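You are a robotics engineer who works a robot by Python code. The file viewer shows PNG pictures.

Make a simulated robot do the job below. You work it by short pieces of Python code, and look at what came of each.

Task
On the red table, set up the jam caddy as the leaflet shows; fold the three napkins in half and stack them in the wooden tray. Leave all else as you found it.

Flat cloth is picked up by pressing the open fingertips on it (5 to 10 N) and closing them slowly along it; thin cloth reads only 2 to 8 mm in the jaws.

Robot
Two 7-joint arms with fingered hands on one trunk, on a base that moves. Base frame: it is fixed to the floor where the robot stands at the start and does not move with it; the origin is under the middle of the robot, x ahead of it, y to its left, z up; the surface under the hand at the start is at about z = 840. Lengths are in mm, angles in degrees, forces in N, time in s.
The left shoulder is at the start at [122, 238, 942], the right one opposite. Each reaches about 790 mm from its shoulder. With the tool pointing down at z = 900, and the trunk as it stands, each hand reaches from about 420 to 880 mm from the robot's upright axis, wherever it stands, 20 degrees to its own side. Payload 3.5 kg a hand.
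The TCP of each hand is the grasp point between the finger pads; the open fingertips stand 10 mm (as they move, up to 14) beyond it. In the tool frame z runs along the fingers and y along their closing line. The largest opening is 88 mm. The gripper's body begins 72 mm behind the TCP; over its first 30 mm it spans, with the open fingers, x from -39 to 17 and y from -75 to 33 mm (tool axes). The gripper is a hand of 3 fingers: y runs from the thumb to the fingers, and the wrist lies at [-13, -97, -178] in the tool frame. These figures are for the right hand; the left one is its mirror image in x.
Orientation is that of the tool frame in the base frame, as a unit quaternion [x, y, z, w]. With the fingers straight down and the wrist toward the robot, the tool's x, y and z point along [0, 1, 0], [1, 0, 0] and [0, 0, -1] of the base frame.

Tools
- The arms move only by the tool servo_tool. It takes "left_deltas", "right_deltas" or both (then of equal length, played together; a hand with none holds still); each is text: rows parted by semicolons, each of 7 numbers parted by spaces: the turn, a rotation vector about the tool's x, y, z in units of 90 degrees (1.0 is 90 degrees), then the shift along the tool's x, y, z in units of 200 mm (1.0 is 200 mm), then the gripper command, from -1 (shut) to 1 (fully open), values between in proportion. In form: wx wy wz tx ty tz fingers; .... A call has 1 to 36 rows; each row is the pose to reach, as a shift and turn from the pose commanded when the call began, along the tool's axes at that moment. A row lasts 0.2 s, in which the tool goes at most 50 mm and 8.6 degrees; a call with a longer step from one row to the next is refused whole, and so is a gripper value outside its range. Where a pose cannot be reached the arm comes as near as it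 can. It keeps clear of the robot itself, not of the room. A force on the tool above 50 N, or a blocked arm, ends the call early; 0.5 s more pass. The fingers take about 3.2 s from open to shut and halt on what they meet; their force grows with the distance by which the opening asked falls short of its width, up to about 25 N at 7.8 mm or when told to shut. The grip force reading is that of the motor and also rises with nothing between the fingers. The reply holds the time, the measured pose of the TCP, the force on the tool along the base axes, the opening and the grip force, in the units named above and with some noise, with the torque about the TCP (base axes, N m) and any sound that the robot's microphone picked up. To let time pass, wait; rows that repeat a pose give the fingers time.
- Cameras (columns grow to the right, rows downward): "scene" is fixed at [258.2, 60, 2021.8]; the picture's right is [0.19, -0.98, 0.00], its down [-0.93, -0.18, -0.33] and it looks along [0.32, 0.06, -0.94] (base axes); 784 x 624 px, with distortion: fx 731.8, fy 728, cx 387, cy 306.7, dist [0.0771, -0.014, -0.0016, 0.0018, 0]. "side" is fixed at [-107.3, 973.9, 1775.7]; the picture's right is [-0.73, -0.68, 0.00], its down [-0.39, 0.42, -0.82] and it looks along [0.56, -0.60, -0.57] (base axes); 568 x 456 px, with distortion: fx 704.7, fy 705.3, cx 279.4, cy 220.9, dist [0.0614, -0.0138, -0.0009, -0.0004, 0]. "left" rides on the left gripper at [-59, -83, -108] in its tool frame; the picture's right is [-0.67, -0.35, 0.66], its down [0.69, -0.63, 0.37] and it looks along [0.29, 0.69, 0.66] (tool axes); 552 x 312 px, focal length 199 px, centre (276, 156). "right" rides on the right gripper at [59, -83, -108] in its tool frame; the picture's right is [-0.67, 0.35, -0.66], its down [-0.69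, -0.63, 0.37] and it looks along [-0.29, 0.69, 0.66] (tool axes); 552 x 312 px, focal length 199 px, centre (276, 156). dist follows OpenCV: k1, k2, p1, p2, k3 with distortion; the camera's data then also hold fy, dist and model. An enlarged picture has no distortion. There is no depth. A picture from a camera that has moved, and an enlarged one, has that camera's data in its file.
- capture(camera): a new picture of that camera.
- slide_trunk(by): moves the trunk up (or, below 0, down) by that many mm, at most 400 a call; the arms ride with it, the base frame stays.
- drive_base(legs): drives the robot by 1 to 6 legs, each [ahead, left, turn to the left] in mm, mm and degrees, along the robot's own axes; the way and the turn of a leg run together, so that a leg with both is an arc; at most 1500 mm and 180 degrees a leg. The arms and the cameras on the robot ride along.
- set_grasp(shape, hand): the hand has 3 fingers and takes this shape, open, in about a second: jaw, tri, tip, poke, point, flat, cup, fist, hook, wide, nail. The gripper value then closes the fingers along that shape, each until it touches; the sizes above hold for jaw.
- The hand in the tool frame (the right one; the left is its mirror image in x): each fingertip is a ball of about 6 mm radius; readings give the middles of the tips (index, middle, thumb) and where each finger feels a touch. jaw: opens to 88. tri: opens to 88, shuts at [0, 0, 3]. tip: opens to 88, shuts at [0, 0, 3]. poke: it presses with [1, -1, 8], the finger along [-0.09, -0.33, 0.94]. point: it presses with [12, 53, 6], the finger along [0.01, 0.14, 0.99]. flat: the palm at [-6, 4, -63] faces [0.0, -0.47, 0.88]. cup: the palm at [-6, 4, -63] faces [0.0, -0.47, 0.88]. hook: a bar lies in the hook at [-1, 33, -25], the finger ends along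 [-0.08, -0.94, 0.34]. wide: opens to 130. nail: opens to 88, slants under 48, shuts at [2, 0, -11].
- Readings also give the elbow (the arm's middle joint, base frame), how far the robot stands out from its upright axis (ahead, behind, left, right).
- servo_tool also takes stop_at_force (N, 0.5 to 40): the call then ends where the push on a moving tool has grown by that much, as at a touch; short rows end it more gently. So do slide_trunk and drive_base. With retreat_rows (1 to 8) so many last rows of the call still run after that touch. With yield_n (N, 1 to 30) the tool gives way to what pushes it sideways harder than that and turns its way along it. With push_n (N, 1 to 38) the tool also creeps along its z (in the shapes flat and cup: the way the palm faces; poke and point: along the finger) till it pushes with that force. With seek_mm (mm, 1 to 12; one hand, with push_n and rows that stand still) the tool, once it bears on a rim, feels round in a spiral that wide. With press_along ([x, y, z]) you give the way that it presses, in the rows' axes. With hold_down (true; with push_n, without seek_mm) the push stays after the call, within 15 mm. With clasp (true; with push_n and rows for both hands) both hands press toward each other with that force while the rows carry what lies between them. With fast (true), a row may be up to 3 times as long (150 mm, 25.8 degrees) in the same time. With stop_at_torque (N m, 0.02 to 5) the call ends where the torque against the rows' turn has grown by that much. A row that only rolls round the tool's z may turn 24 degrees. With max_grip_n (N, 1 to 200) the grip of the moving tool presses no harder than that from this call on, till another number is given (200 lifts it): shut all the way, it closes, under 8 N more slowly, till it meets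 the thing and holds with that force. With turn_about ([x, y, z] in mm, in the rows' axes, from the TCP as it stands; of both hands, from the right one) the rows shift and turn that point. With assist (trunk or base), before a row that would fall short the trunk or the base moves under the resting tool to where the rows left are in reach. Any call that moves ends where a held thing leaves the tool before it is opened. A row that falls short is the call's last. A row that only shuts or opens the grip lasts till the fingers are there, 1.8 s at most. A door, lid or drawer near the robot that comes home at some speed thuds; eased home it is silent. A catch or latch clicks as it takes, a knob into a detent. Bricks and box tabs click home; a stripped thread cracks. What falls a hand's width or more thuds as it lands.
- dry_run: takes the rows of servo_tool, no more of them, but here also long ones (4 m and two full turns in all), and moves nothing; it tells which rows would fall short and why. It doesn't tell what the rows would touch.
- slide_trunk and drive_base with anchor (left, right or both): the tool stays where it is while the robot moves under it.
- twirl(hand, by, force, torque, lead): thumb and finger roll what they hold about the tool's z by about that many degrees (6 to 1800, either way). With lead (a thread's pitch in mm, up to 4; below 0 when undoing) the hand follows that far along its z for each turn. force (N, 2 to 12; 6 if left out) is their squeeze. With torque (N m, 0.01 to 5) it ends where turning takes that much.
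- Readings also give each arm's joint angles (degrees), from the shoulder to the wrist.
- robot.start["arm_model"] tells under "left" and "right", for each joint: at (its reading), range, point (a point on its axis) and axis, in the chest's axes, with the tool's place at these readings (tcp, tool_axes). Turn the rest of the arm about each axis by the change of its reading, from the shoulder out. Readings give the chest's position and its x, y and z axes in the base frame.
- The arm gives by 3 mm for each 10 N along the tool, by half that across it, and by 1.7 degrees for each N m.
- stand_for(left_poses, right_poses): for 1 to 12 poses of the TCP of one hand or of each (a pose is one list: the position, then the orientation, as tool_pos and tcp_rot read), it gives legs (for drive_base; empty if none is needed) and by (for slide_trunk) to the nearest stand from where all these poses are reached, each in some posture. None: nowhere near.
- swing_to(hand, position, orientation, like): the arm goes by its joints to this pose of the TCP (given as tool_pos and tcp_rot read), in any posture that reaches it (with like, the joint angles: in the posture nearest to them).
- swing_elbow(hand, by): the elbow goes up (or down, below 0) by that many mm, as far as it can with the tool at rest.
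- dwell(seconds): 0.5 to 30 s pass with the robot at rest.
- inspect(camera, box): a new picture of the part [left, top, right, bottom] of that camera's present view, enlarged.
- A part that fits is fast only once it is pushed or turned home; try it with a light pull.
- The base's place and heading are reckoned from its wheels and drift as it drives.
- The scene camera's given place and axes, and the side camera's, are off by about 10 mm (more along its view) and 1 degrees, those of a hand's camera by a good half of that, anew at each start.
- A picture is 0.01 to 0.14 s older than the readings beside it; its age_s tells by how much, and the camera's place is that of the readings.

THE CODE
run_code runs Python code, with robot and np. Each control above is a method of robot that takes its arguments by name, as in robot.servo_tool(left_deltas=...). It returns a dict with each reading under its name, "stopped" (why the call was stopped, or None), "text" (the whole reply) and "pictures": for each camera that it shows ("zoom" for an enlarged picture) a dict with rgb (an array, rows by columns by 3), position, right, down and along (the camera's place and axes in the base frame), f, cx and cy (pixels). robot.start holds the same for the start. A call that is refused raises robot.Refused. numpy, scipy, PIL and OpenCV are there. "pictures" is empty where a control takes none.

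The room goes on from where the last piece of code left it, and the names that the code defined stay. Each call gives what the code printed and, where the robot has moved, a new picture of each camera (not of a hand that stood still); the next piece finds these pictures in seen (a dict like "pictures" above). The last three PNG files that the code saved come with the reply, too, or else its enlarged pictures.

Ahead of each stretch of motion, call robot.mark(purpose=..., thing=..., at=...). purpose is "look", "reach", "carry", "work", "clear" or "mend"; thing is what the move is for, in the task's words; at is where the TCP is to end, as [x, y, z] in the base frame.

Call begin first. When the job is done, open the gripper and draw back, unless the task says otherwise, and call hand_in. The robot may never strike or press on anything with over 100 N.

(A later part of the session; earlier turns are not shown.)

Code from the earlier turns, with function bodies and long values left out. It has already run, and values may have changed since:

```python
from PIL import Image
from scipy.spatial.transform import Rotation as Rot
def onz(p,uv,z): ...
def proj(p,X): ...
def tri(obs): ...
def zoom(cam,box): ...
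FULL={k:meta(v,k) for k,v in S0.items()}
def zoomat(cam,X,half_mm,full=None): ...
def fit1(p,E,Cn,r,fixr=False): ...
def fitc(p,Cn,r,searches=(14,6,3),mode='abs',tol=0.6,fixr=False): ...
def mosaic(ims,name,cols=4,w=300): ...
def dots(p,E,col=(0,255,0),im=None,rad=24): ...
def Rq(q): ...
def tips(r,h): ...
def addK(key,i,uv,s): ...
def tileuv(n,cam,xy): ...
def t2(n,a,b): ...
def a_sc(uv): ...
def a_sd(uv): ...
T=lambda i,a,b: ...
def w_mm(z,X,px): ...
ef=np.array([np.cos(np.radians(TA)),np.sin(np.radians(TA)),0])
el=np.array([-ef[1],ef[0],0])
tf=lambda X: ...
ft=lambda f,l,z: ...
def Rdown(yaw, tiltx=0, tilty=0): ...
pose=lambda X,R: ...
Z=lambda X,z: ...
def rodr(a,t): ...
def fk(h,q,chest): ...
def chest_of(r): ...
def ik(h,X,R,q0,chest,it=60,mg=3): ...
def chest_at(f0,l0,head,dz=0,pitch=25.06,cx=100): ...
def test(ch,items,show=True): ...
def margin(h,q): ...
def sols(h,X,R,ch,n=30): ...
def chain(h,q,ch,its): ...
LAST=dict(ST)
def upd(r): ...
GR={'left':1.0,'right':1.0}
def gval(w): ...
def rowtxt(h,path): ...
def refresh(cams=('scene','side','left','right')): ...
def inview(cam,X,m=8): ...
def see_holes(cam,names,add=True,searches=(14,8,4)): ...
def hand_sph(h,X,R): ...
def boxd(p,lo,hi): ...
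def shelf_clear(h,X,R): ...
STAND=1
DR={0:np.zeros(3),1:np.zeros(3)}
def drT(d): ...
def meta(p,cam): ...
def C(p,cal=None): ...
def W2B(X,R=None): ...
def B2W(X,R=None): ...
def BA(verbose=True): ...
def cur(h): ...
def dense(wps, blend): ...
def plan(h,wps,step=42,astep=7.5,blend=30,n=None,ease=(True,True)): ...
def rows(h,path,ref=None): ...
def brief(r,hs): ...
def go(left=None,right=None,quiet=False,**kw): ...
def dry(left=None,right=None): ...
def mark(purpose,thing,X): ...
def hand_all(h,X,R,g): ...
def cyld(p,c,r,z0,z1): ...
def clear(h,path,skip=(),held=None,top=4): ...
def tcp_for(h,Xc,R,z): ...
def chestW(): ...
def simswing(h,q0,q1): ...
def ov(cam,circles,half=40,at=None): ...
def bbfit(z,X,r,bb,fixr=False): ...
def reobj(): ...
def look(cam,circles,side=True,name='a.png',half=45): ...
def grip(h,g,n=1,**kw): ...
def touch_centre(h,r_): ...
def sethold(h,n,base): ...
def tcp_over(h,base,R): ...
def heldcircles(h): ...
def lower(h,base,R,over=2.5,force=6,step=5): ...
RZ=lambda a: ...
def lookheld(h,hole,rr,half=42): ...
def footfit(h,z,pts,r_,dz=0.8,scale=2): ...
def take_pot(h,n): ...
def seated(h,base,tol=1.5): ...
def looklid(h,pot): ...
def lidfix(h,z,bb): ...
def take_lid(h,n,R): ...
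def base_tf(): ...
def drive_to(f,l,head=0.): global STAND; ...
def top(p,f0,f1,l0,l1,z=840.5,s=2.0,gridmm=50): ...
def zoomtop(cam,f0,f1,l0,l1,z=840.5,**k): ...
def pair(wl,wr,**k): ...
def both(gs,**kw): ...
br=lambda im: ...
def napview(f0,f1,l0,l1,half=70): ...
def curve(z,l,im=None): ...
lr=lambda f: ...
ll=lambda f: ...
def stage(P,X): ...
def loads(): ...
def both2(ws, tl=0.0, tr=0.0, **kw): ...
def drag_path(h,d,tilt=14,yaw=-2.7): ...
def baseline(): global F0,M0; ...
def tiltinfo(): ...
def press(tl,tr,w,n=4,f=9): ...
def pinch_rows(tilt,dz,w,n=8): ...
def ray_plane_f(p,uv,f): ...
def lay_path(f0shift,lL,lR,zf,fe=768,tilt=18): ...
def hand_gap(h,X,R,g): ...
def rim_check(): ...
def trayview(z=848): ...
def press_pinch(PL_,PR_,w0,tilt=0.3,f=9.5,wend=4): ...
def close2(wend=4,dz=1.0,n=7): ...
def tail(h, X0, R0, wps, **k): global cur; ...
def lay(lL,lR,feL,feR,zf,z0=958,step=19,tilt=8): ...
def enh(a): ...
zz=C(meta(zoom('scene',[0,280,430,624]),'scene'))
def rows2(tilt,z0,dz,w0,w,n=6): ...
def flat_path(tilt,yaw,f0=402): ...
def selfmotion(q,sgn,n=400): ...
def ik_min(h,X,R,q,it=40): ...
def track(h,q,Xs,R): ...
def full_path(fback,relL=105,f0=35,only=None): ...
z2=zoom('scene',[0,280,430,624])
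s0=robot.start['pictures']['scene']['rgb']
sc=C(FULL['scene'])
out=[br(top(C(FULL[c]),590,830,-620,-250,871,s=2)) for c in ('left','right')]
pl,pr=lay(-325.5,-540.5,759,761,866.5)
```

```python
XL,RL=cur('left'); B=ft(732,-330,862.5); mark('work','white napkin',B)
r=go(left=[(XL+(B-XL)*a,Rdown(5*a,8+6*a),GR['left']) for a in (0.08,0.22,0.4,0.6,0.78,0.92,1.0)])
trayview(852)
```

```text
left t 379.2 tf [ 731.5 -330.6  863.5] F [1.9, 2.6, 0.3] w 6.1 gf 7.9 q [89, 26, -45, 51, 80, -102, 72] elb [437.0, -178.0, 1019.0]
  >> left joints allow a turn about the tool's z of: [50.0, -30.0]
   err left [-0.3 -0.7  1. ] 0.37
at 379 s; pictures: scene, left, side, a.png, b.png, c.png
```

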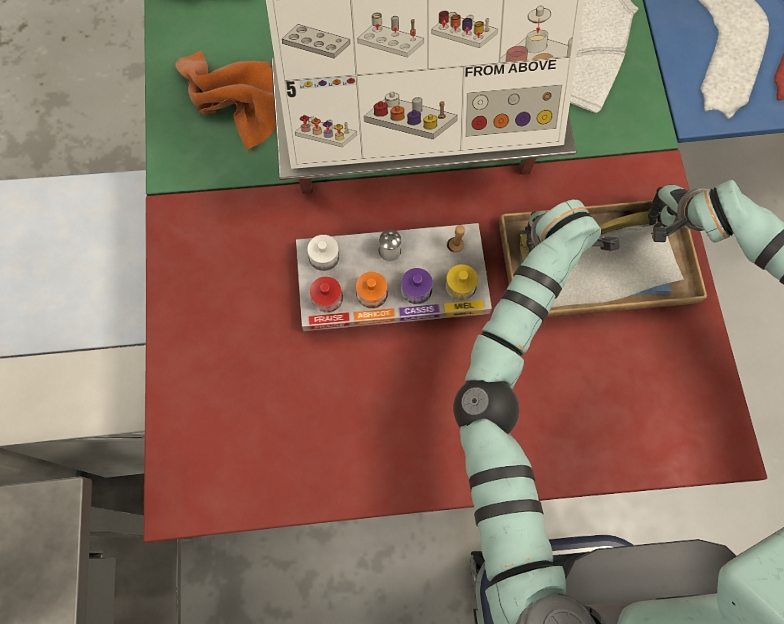

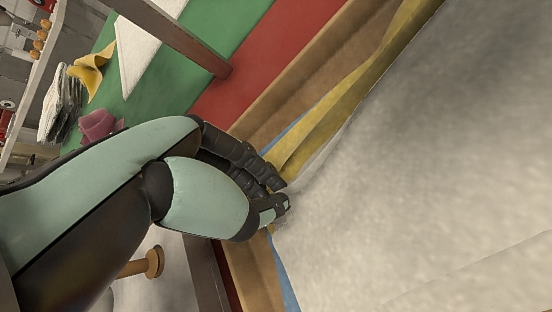

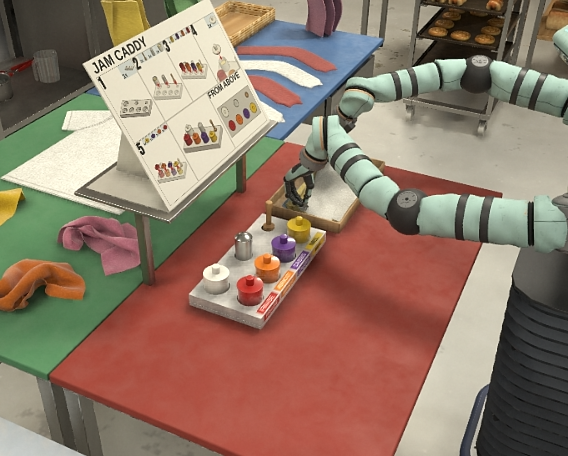

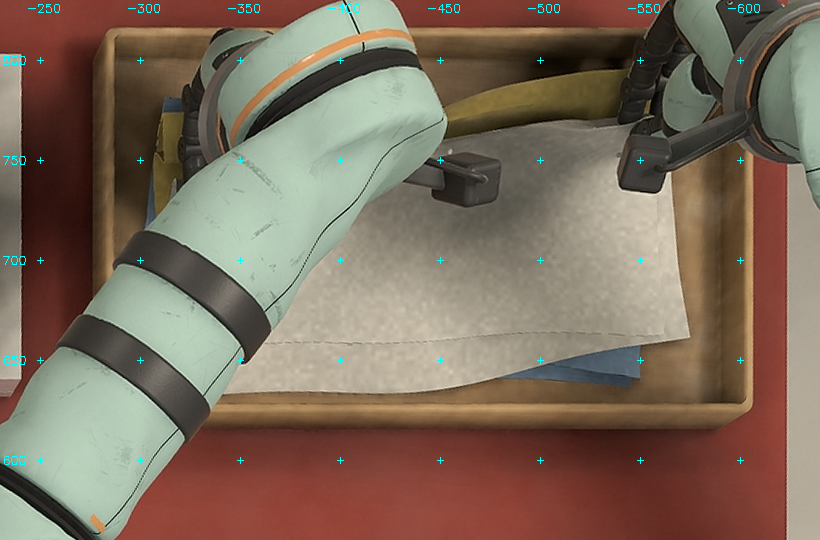

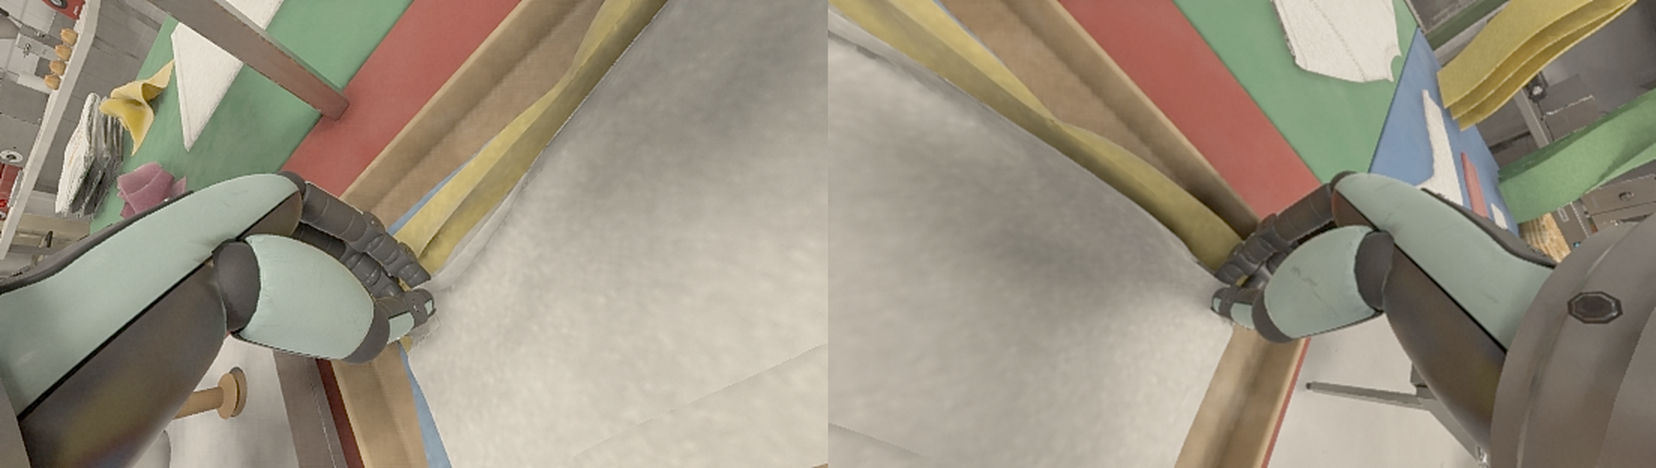

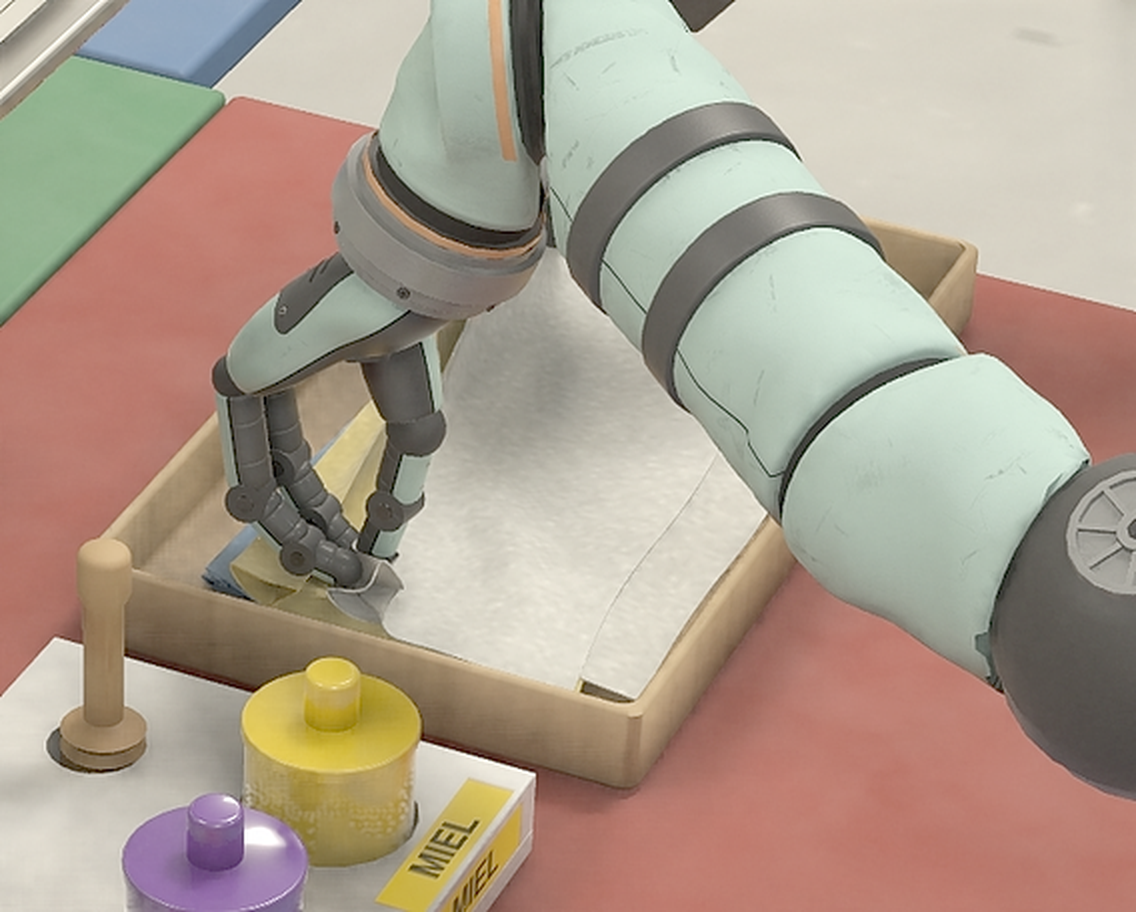

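```python
refresh()
trayview(862)
tiltinfo()
```

```text
left tilt 14.09 roll 0.35 tip z [858.3 861.  864.3] F [2.6 1.9 0.3] M [0.02, 0.45, 0.11]
right tilt 7.98 roll -0.2 tip z [863.5 864.2 865.9] F [-0.5  0.4  1.6] M [-0.2, -0.03, -0.01]
at 379 s; pictures: a.png, b.png, c.png
```

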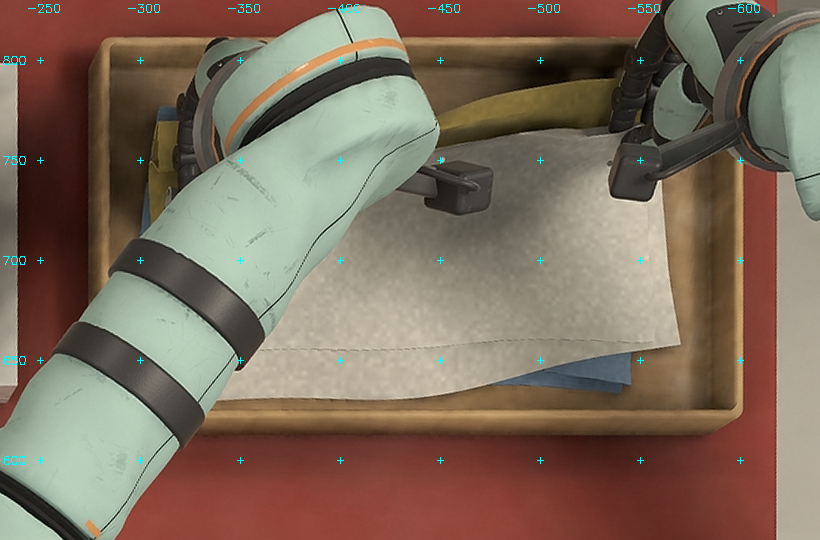

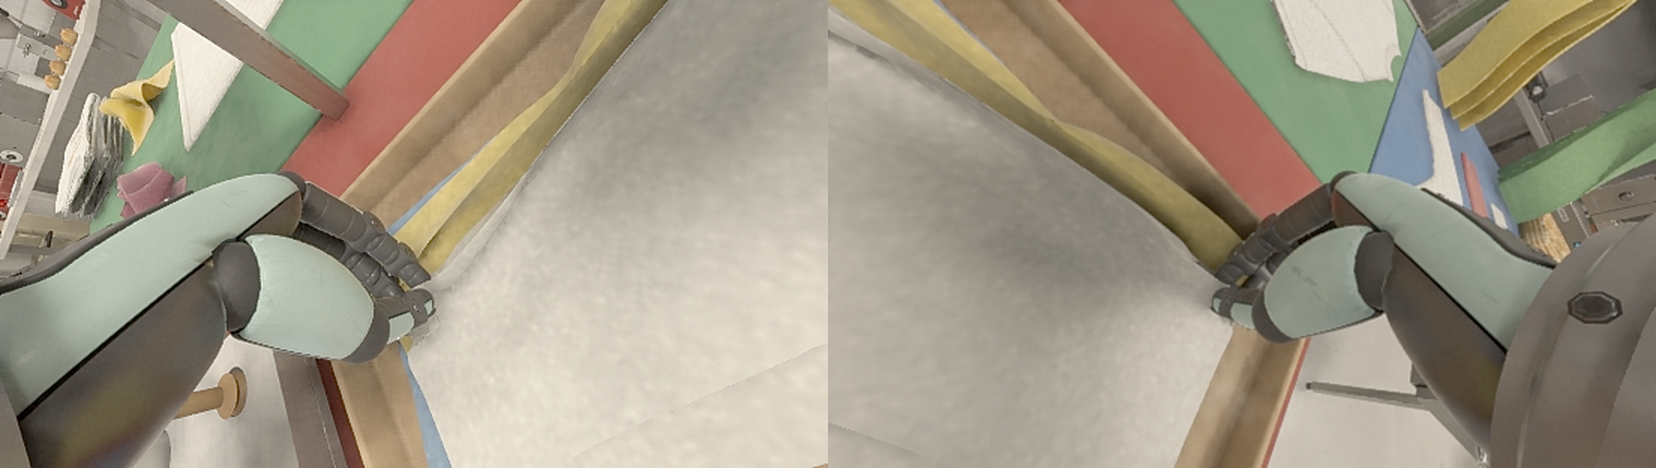

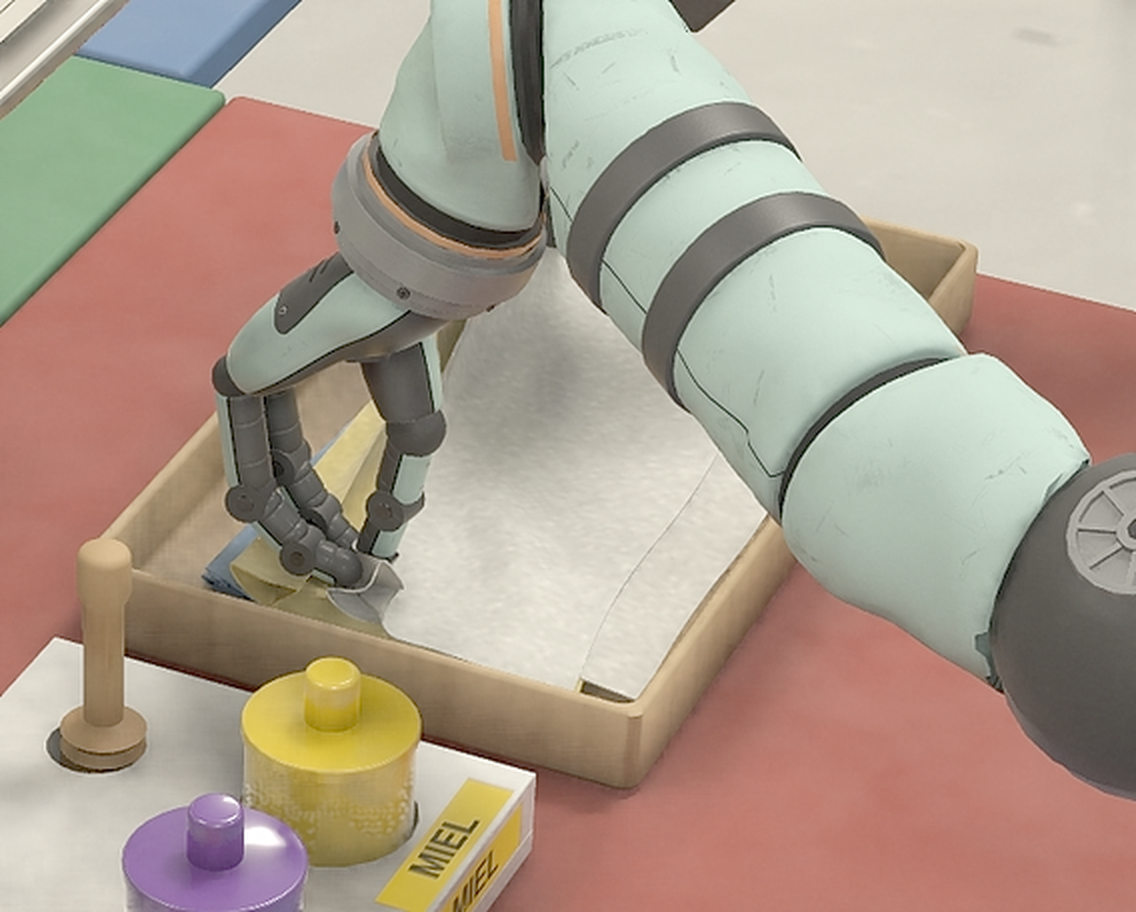

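```python
Image.fromarray(br(zoomat('side',ft(735,-325,858),55)['rgb'])).resize((1136,912),Image.LANCZOS).save('a.png')
r=robot.inspect(camera='left',box=[90,150,230,290])
Image.fromarray(br(r['pictures']['zoom']['rgb'])).save('b.png')
print(r['pictures']['zoom']['rgb'].shape)
```

```text
(312, 552, 3)
at 379 s; pictures: a.png, b.png
```

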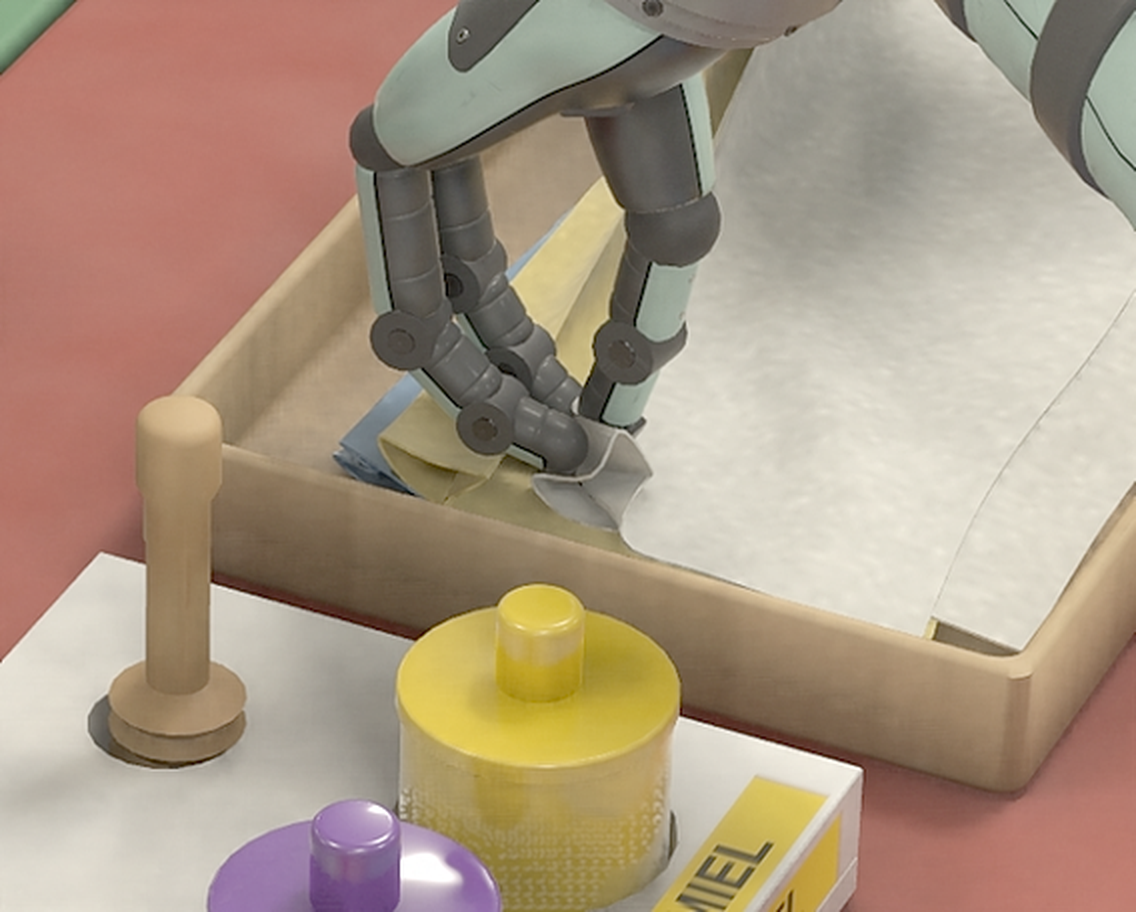

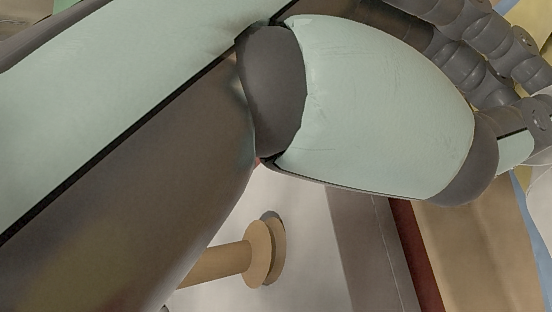

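```python
X,R=cur('left'); T=np.array(LAST['left_fingertips']); print(T, [tf(X+R@t) for t in T])
P0=X+R@((T[0]+T[1])/2)
print(tf(P0))
rowsL=[]
N=13
for k in range(1,N+1):
    s=min(k/12,1); w=2+58*s; tl=14+6*s
    Rk=Rdown(5,-tl) if (Rdown(5,-14).T@R).trace()>(Rdown(5,14).T@R).trace() else Rdown(5,tl)
    tip=np.array([2,6+w/2,3+2.5*min(1,s*2)])
    P=P0+np.array([0,0,2.5*min(1,s*3)])
    rowsL.append((P-Rk@tip,Rk,gval(w)))
print([tf(p[0]) for p in rowsL][::3], np.degrees(Rot.from_matrix(R.T@rowsL[0][1]).magnitude()))
dry(rowsL,None)
```

```text
[[-5.4  9.2  3. ]
 [ 9.3  3.8  1.7]
 [-0.6 -2.7 -0.1]] [array([ 740.2, -335.2,  858.3]), array([ 734., -321.,  861.]), array([ 729. , -331.4,  864.3])]
[ 737.1 -328.1  859.7]
[array([ 729. , -330.8,  865.9]), array([ 722.6, -331.4,  871.2]), array([ 716.2, -331.9,  874.6]), array([ 709.7, -332.5,  877.5]), array([ 705.4, -332.9,  879.6])] 0.5435974580282726
dry 13 every row is in reach
at 379 s; pictures: scene, side
```

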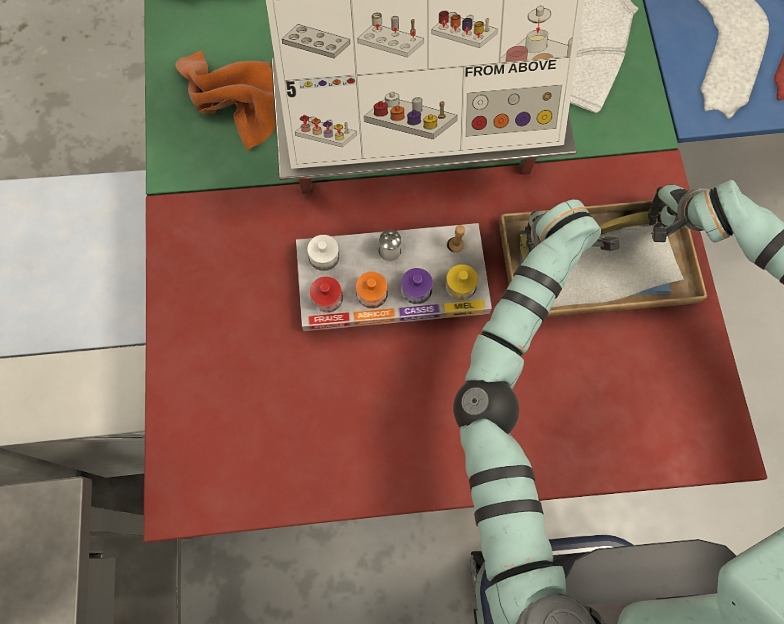

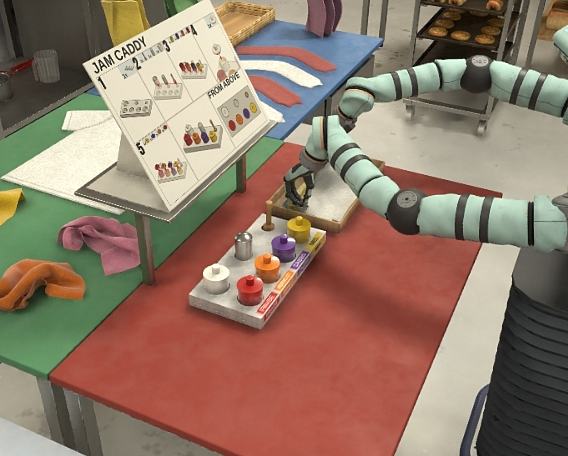

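```python
mark('work','white napkin',rowsL[-1][0])
r=go(left=rowsL,max_grip_n=200)
tiltinfo()
X,R=cur('left'); T=np.array(LAST['left_fingertips']); print(T, [tf(X+R@t) for t in T])
def lookL(f=720):
    refresh()
    Image.fromarray(br(zoomat('side',ft(f,-325,858),70)['rgb'])).resize((1136,912),Image.LANCZOS).save('a.png')
    Image.fromarray(br(np.hstack([FULL['left']['rgb'],FULL['right']['rgb']]))).resize((1656,468),Image.LANCZOS).save('b.png')
    Image.fromarray(zoomtop('scene',560,830,-640,-230,z=852,s=2)).save('c.png')
lookL()
```

```text
left t 382.1 tf [ 705.3 -332.4  879.7] F [2.7, 2.7, -0.6] w 59.0 gf 0.1 q [90, 27, -43, 55, 89, -112, 78] elb [437.0, -172.0, 1023.0]
  >> left joints allow a turn about the tool's z of: [60.0, -40.0]
   err left [-0.2  0.4  0.1] 0.27
left tilt 19.87 roll -0.18 tip z [864.4 864.6 889.7] F [ 3.4  1.8 -0.6] M [0.02, 0.38, -0.05]
right tilt 7.98 roll -0.2 tip z [863.6 864.3 866. ] F [-0.5  0.3  1.6] M [-0.19, -0.06, -0.02]
[[ -4.2  34.3   3.9]
 [  9.8  36.1   3. ]
 [  1.4 -35.8   2.3]] [array([ 736.5, -333.8,  864.4]), array([ 737.3, -319.7,  864.6]), array([ 670.9, -334.1,  889.7])]
at 382 s; pictures: scene, left, side, a.png, b.png, c.png
```

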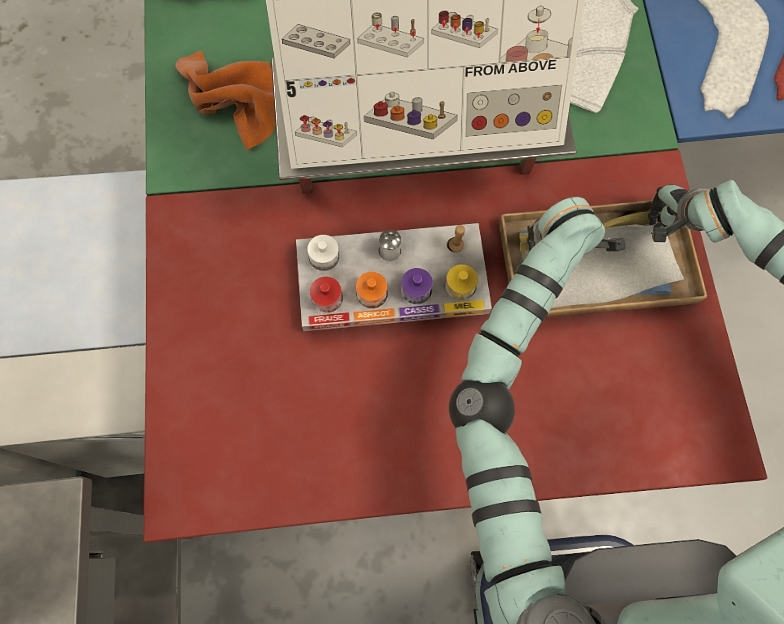

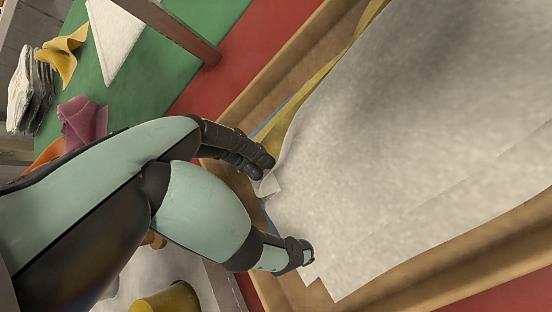

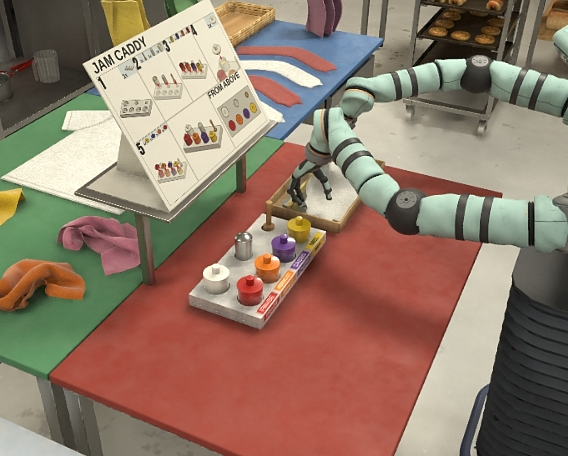

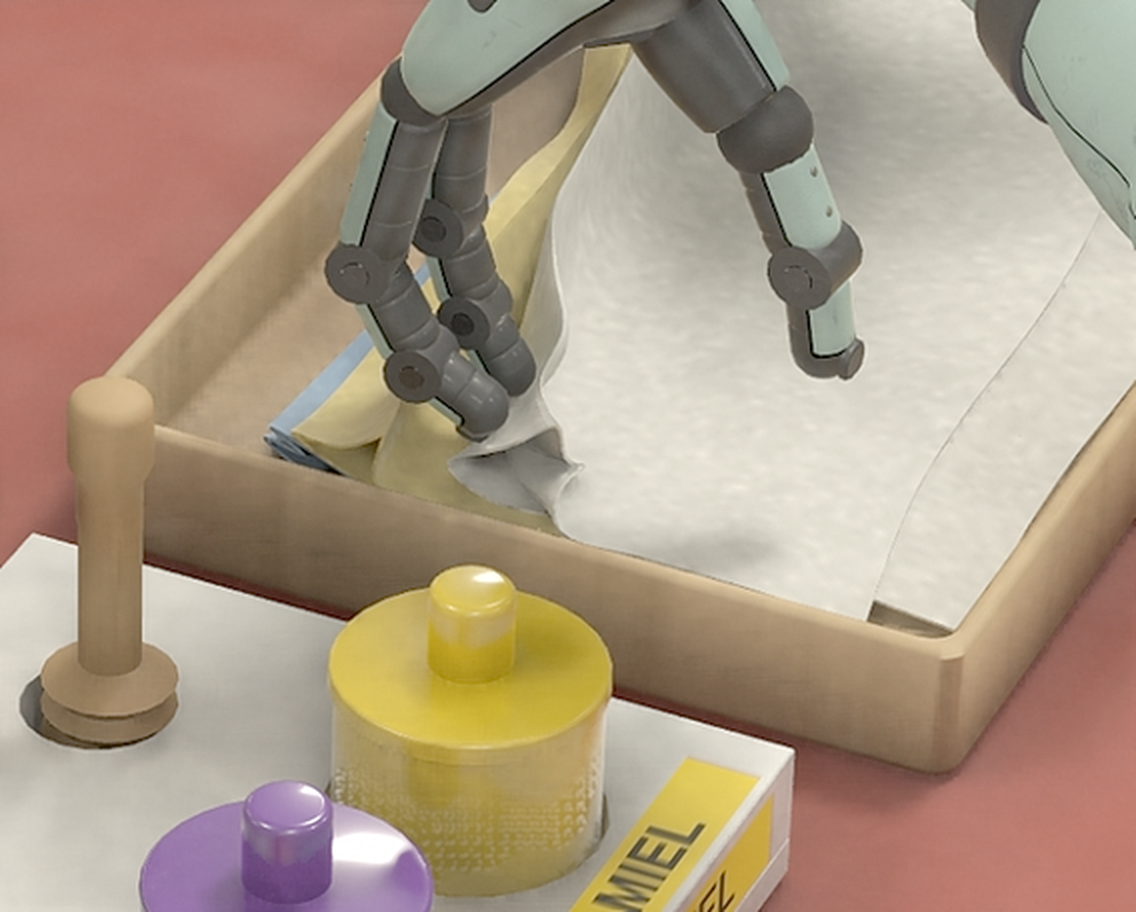

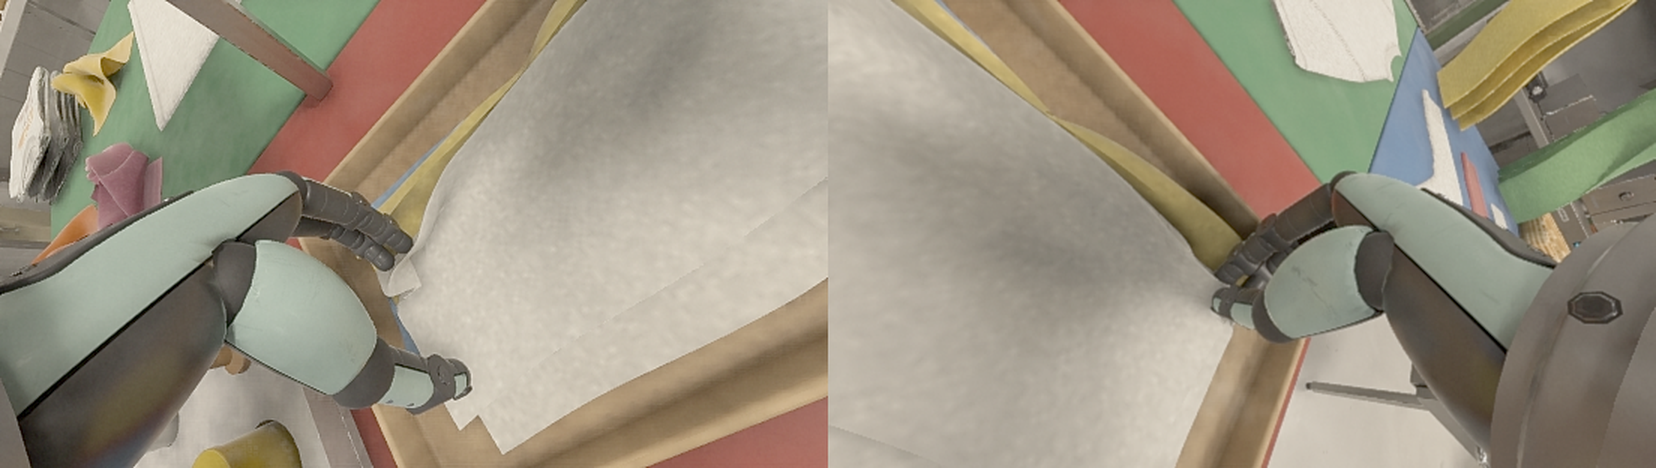

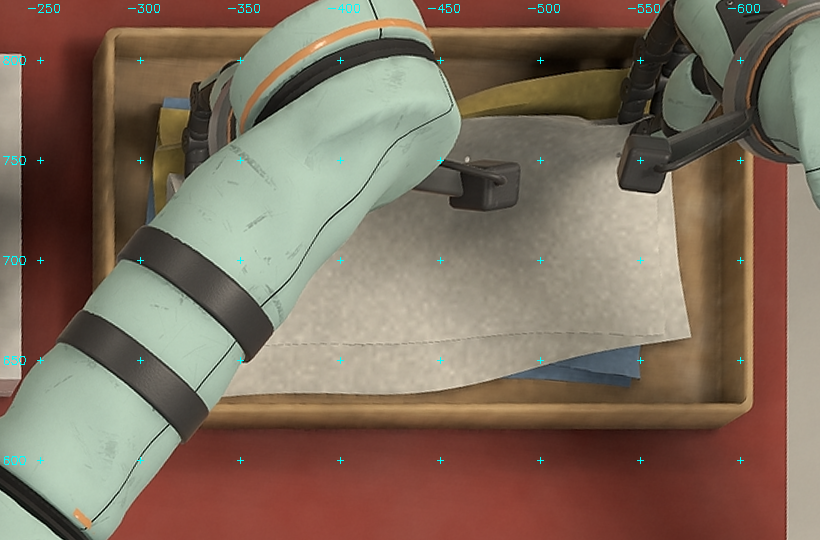

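```python
X,R=cur('left'); f,l,z=tf(X)
wp=[(ft(f-8,l-1,z-3.5),R,None),(ft(f-30,l-5,z-5),R,None)]
p=plan('left',wp,step=8,blend=5)
mark('work','white napkin',p[-1][0])
r=go(left=p,stop_at_force=6)
tiltinfo(); lookL(700)
```

```text
left t 384.0 tf [ 674.9 -337.4  874.7] F [2.3, 1.8, 0.0] w 59.8 gf 0.1 q [86, 31, -44, 68, 93, -117, 88] elb [430.0, -148.0, 1009.0]
  >> left joints allow a turn about the tool's z of: [80.0, -60.0]
   err left [-0.4 -0.2  0. ] 0.11
left tilt 19.78 roll -0.12 tip z [859.9 859.6 885.6] F [2.7 1.  0. ] M [0.1, 0.26, 0.04]
right tilt 7.98 roll -0.2 tip z [863.5 864.2 865.9] F [-0.5  0.4  1.6] M [-0.19, -0.06, -0.01]
at 384 s; pictures: scene, left, side, a.png, b.png, c.png
```

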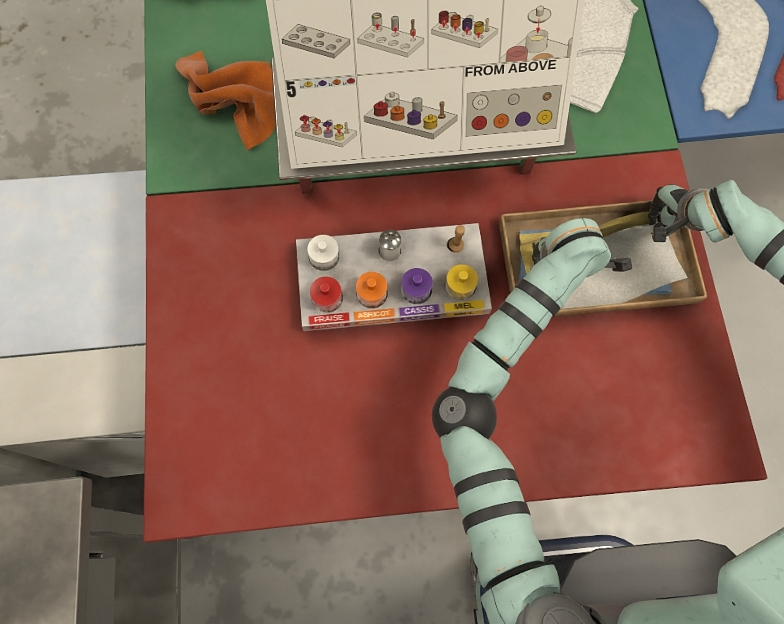

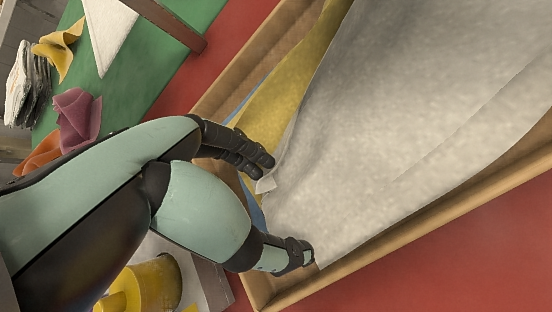

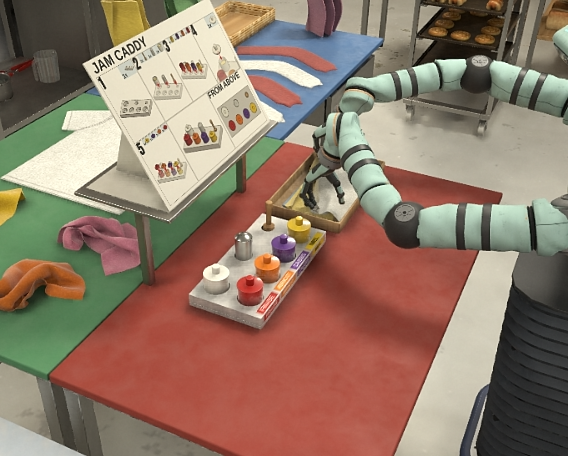

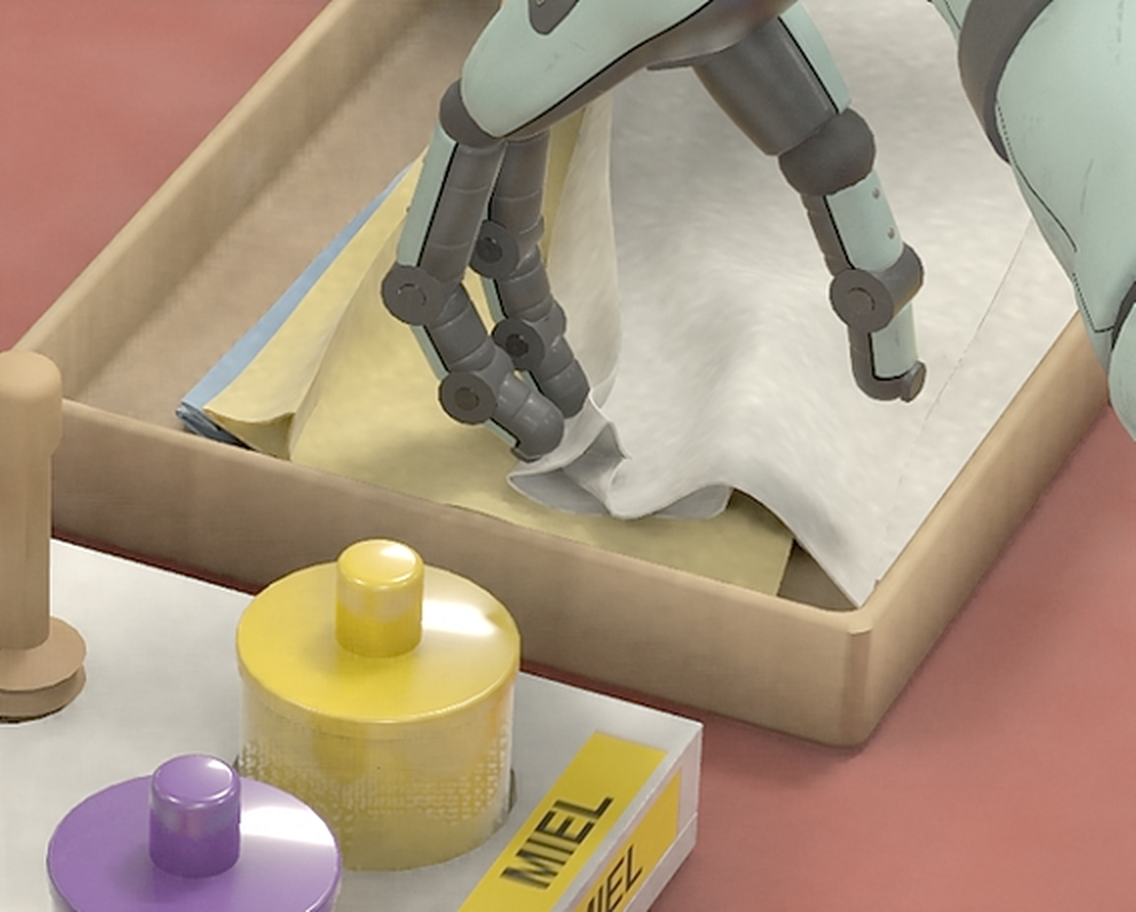

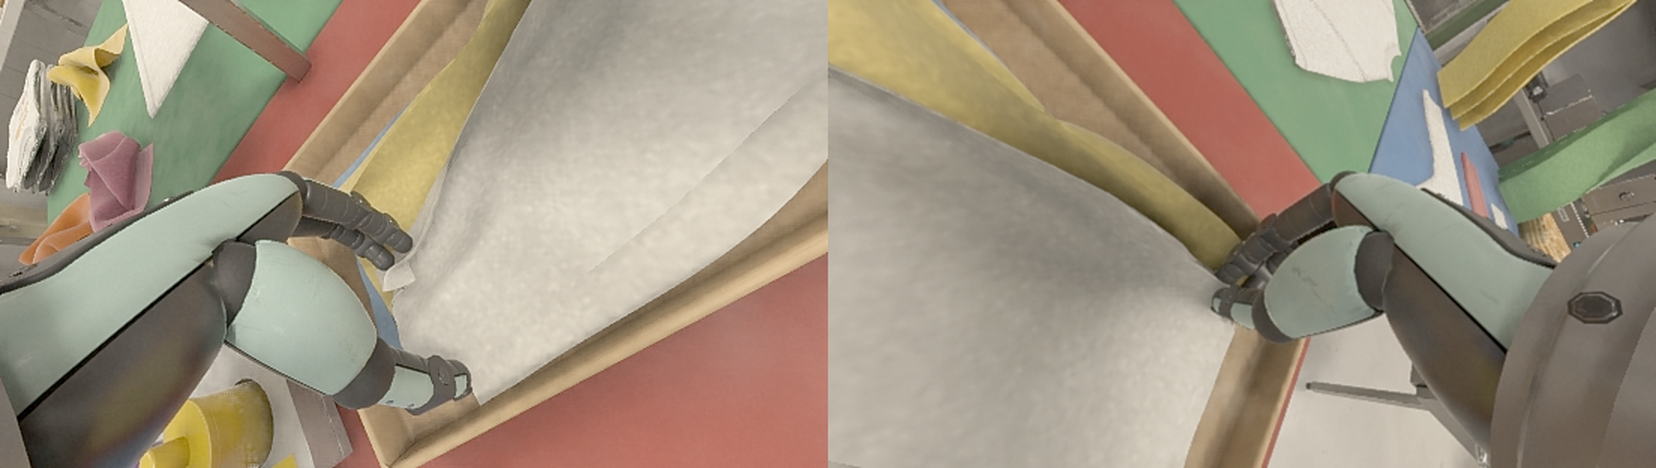

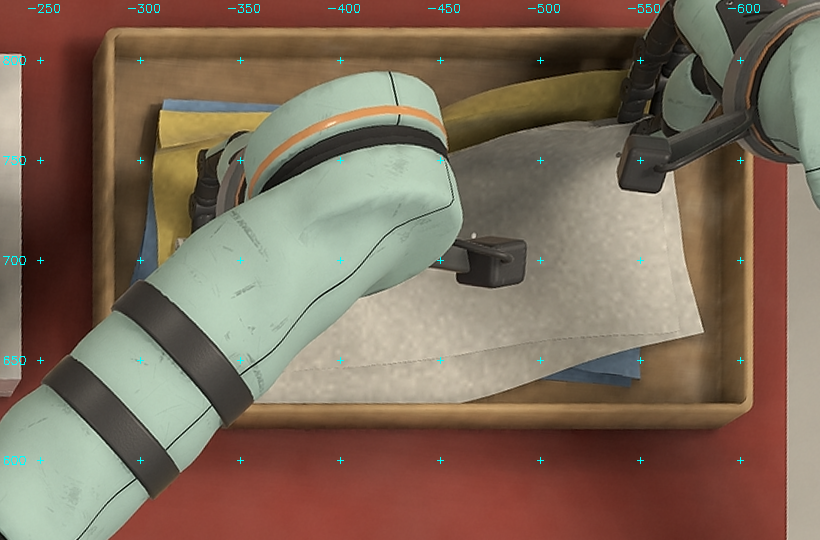

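```python
za=zoomat('side',ft(690,-320,856),40)
Image.fromarray(enh(br(za['rgb']))).resize((1136,912),Image.LANCZOS).save('a.png')
r=robot.inspect(camera='left',box=[225,130,345,230]); zl=meta(r['pictures']['zoom'],'left')
Image.fromarray(enh(br(zl['rgb']))).resize((zl['rgb'].shape[1]*2,zl['rgb'].shape[0]*2),Image.LANCZOS).save('b.png')
print(za['rgb'].shape, zl['rgb'].shape)
```

```text
(453, 568, 3) (312, 552, 3)
at 384 s; pictures: a.png, b.png
```

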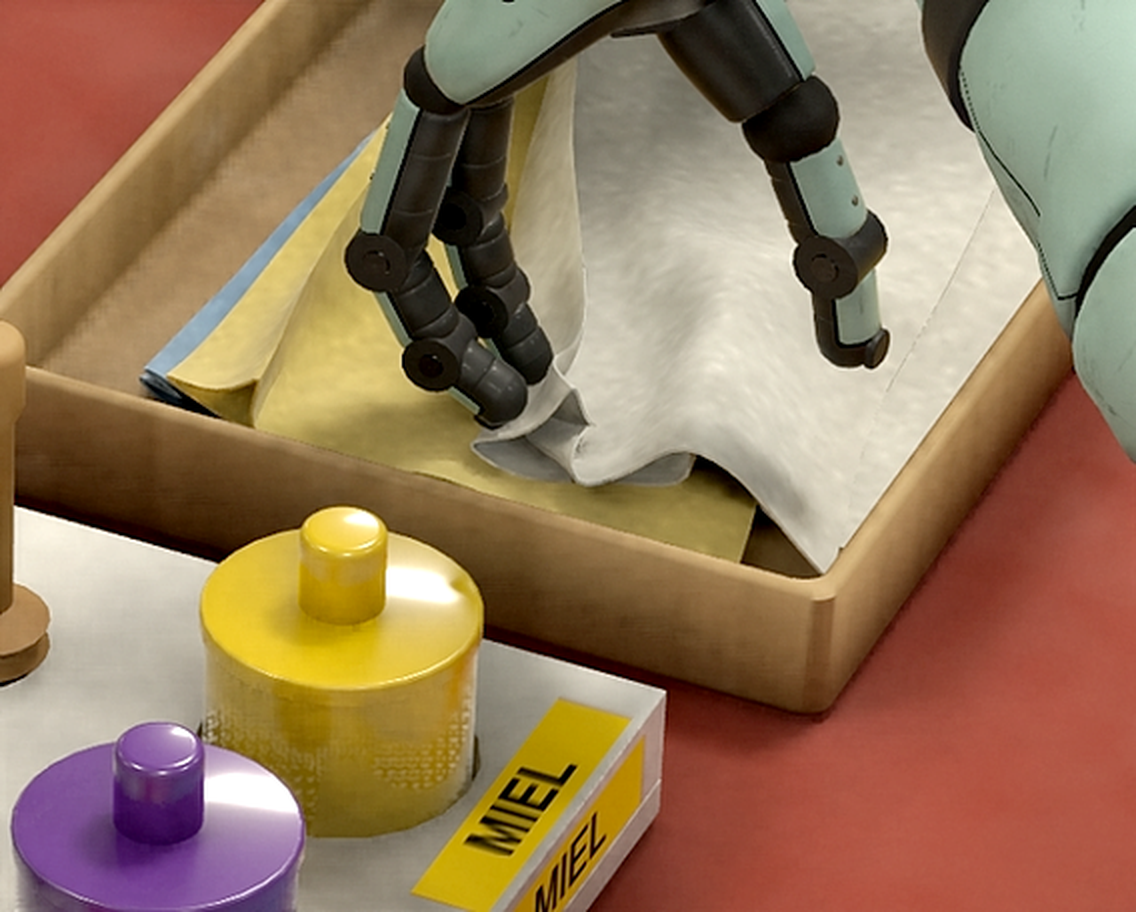

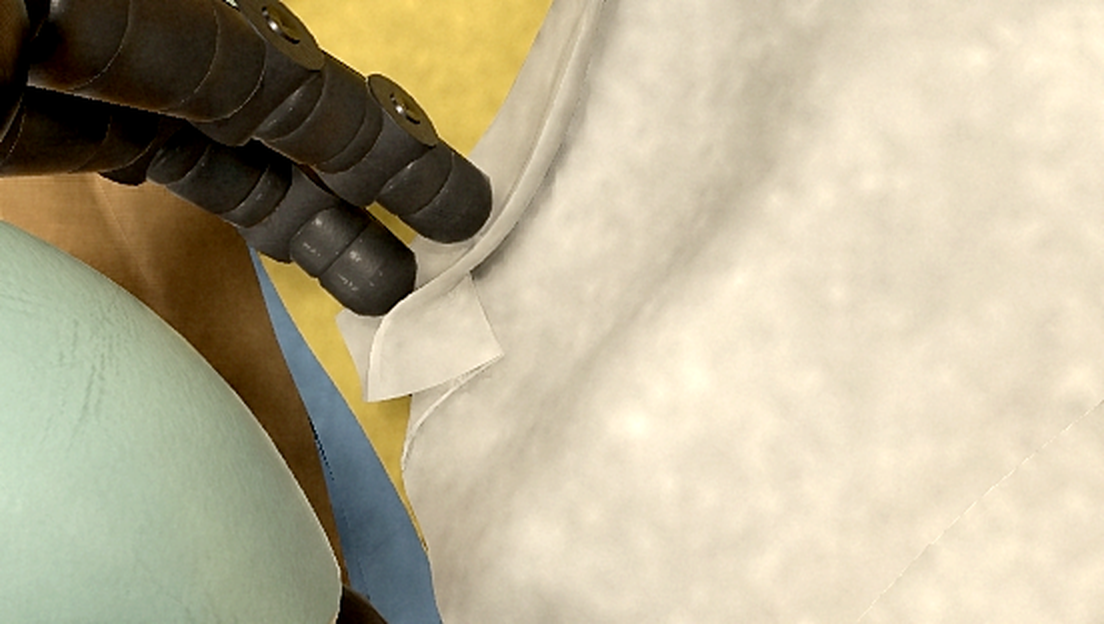

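```python
A=C(za); B_=C(zl)
def t2(a,b):
    X,e=tri([(A,np.array(a)*[568/1136,453/912]),(B_,np.array(b)/2)]); return tf(X),e
for n,a,b in [('B',(472,447),(336,315)),('C',(575,388),(368,401)),('D',(590,428),(503,356)),('base',(580,482),(402,465)),('crest',(556,372),(472,272))]:
    print(n,t2(a,b))
X,R=cur('left'); T=np.array(LAST['left_fingertips'])
for t in T:
    P=X+R@t; print(tf(P), np.round(proj(A,P)*[1136/568,912/453]), np.round(proj(B_,P)*2))
# front base line of the white fold on the yellow, from the left camera
for uv in [(412,240),(470,160),(510,90),(553,0)]:
    print('front',uv,[tf(onz(B_,np.array(uv)/2,z)) for z in (850,855)])
for uv in [(520,215),(560,130),(600,10)]:
    print('crest',uv,[tf(onz(B_,np.array(uv)/2,z)) for z in (860,868)])
for uv in [(515,260),(525,130),(545,70)]:
    print('side front',uv,[tf(onz(A,np.array(uv)*[568/1136,453/912],z)) for z in (850,855)])
for uv in [(580,330),(585,270),(575,150),(700,455),(825,570),(838,548),(995,190)]:
    print('side crest',uv,[tf(onz(A,np.array(uv)*[568/1136,453/912],z)) for z in (850,860,868)])
```

```text
B (array([ 707.9, -314.2,  855.9]), [0.3, 0.3])
C (array([ 689.6, -321.6,  870.9]), [0.3, 0.3])
D (array([ 689.4, -332.4,  854.8]), [1.1, 1.1])
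base (array([ 684.5, -312.6,  856. ]), [0.2, 0.2])
crest (array([ 699. , -337.7,  861.7]), [1.6, 1.6])
[ 708.5 -340.2  859.9] [524. 366.] [448. 193.]
[ 706.9 -324.7  859.6] [500. 407.] [374. 273.]
[ 639.6 -339.2  885.6] [851. 345.] [652. 770.]
front (412, 240) [array([ 711.4, -327.4,  850. ]), array([ 709.1, -329.8,  855. ])]
front (470, 160) [array([ 714.8, -341.2,  850. ]), array([ 712.4, -343.2,  855. ])]
front (510, 90) [array([ 718.8, -351.7,  850. ]), array([ 716.3, -353.3,  855. ])]
front (553, 0) [array([ 724.8, -363.9,  850. ]), array([ 722. , -365.1,  855. ])]
crest (520, 215) [array([ 699.7, -347. ,  860. ]), array([ 696.4, -350.1,  868. ])]
crest (560, 130) [array([ 704.9, -357.6,  860. ]), array([ 701.4, -360. ,  868. ])]
crest (600, 10) [array([ 713.8, -370.4,  860. ]), array([ 709.7, -372.2,  868. ])]
side front (515, 260) [array([ 731.6, -389.8,  850. ]), array([ 728.6, -382.5,  855. ])]
side front (525, 130) [array([ 749.9, -437.3,  850. ]), array([ 746.9, -429.7,  855. ])]
side front (545, 70) [array([ 755.8, -461.5,  850. ]), array([ 752.7, -453.8,  855. ])]
side crest (580, 330) [array([ 709.2, -371.6,  850. ]), array([ 703.5, -357.1,  860. ]), array([ 698.9, -345.6,  868. ])]
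side crest (585, 270) [array([ 717.2, -392.8,  850. ]), array([ 711.4, -378.1,  860. ]), array([ 706.7, -366.4,  868. ])]
side crest (575, 150) [array([ 737.4, -434.7,  850. ]), array([ 731.4, -419.6,  860. ]), array([ 726.6, -407.5,  868. ])]
side crest (700, 455) [array([ 670. , -340.5,  850. ]), array([ 664.7, -326.4,  860. ]), array([ 660.5, -315.1,  868. ])]
side crest (825, 570) [array([ 632.8, -314.3,  850. ]), array([ 627.9, -300.5,  860. ]), array([ 624. , -289.4,  868. ])]
side crest (838, 548) [array([ 633.4, -322.5,  850. ]), array([ 628.5, -308.6,  860. ]), array([ 624.6, -297.5,  868. ])]
side crest (995, 190) [array([ 652.9, -459.8,  850. ]), array([ 647.8, -444.4,  860. ]), array([ 643.7, -432.1,  868. ])]
at 384 s; pictures: none, as the robot has not moved
```

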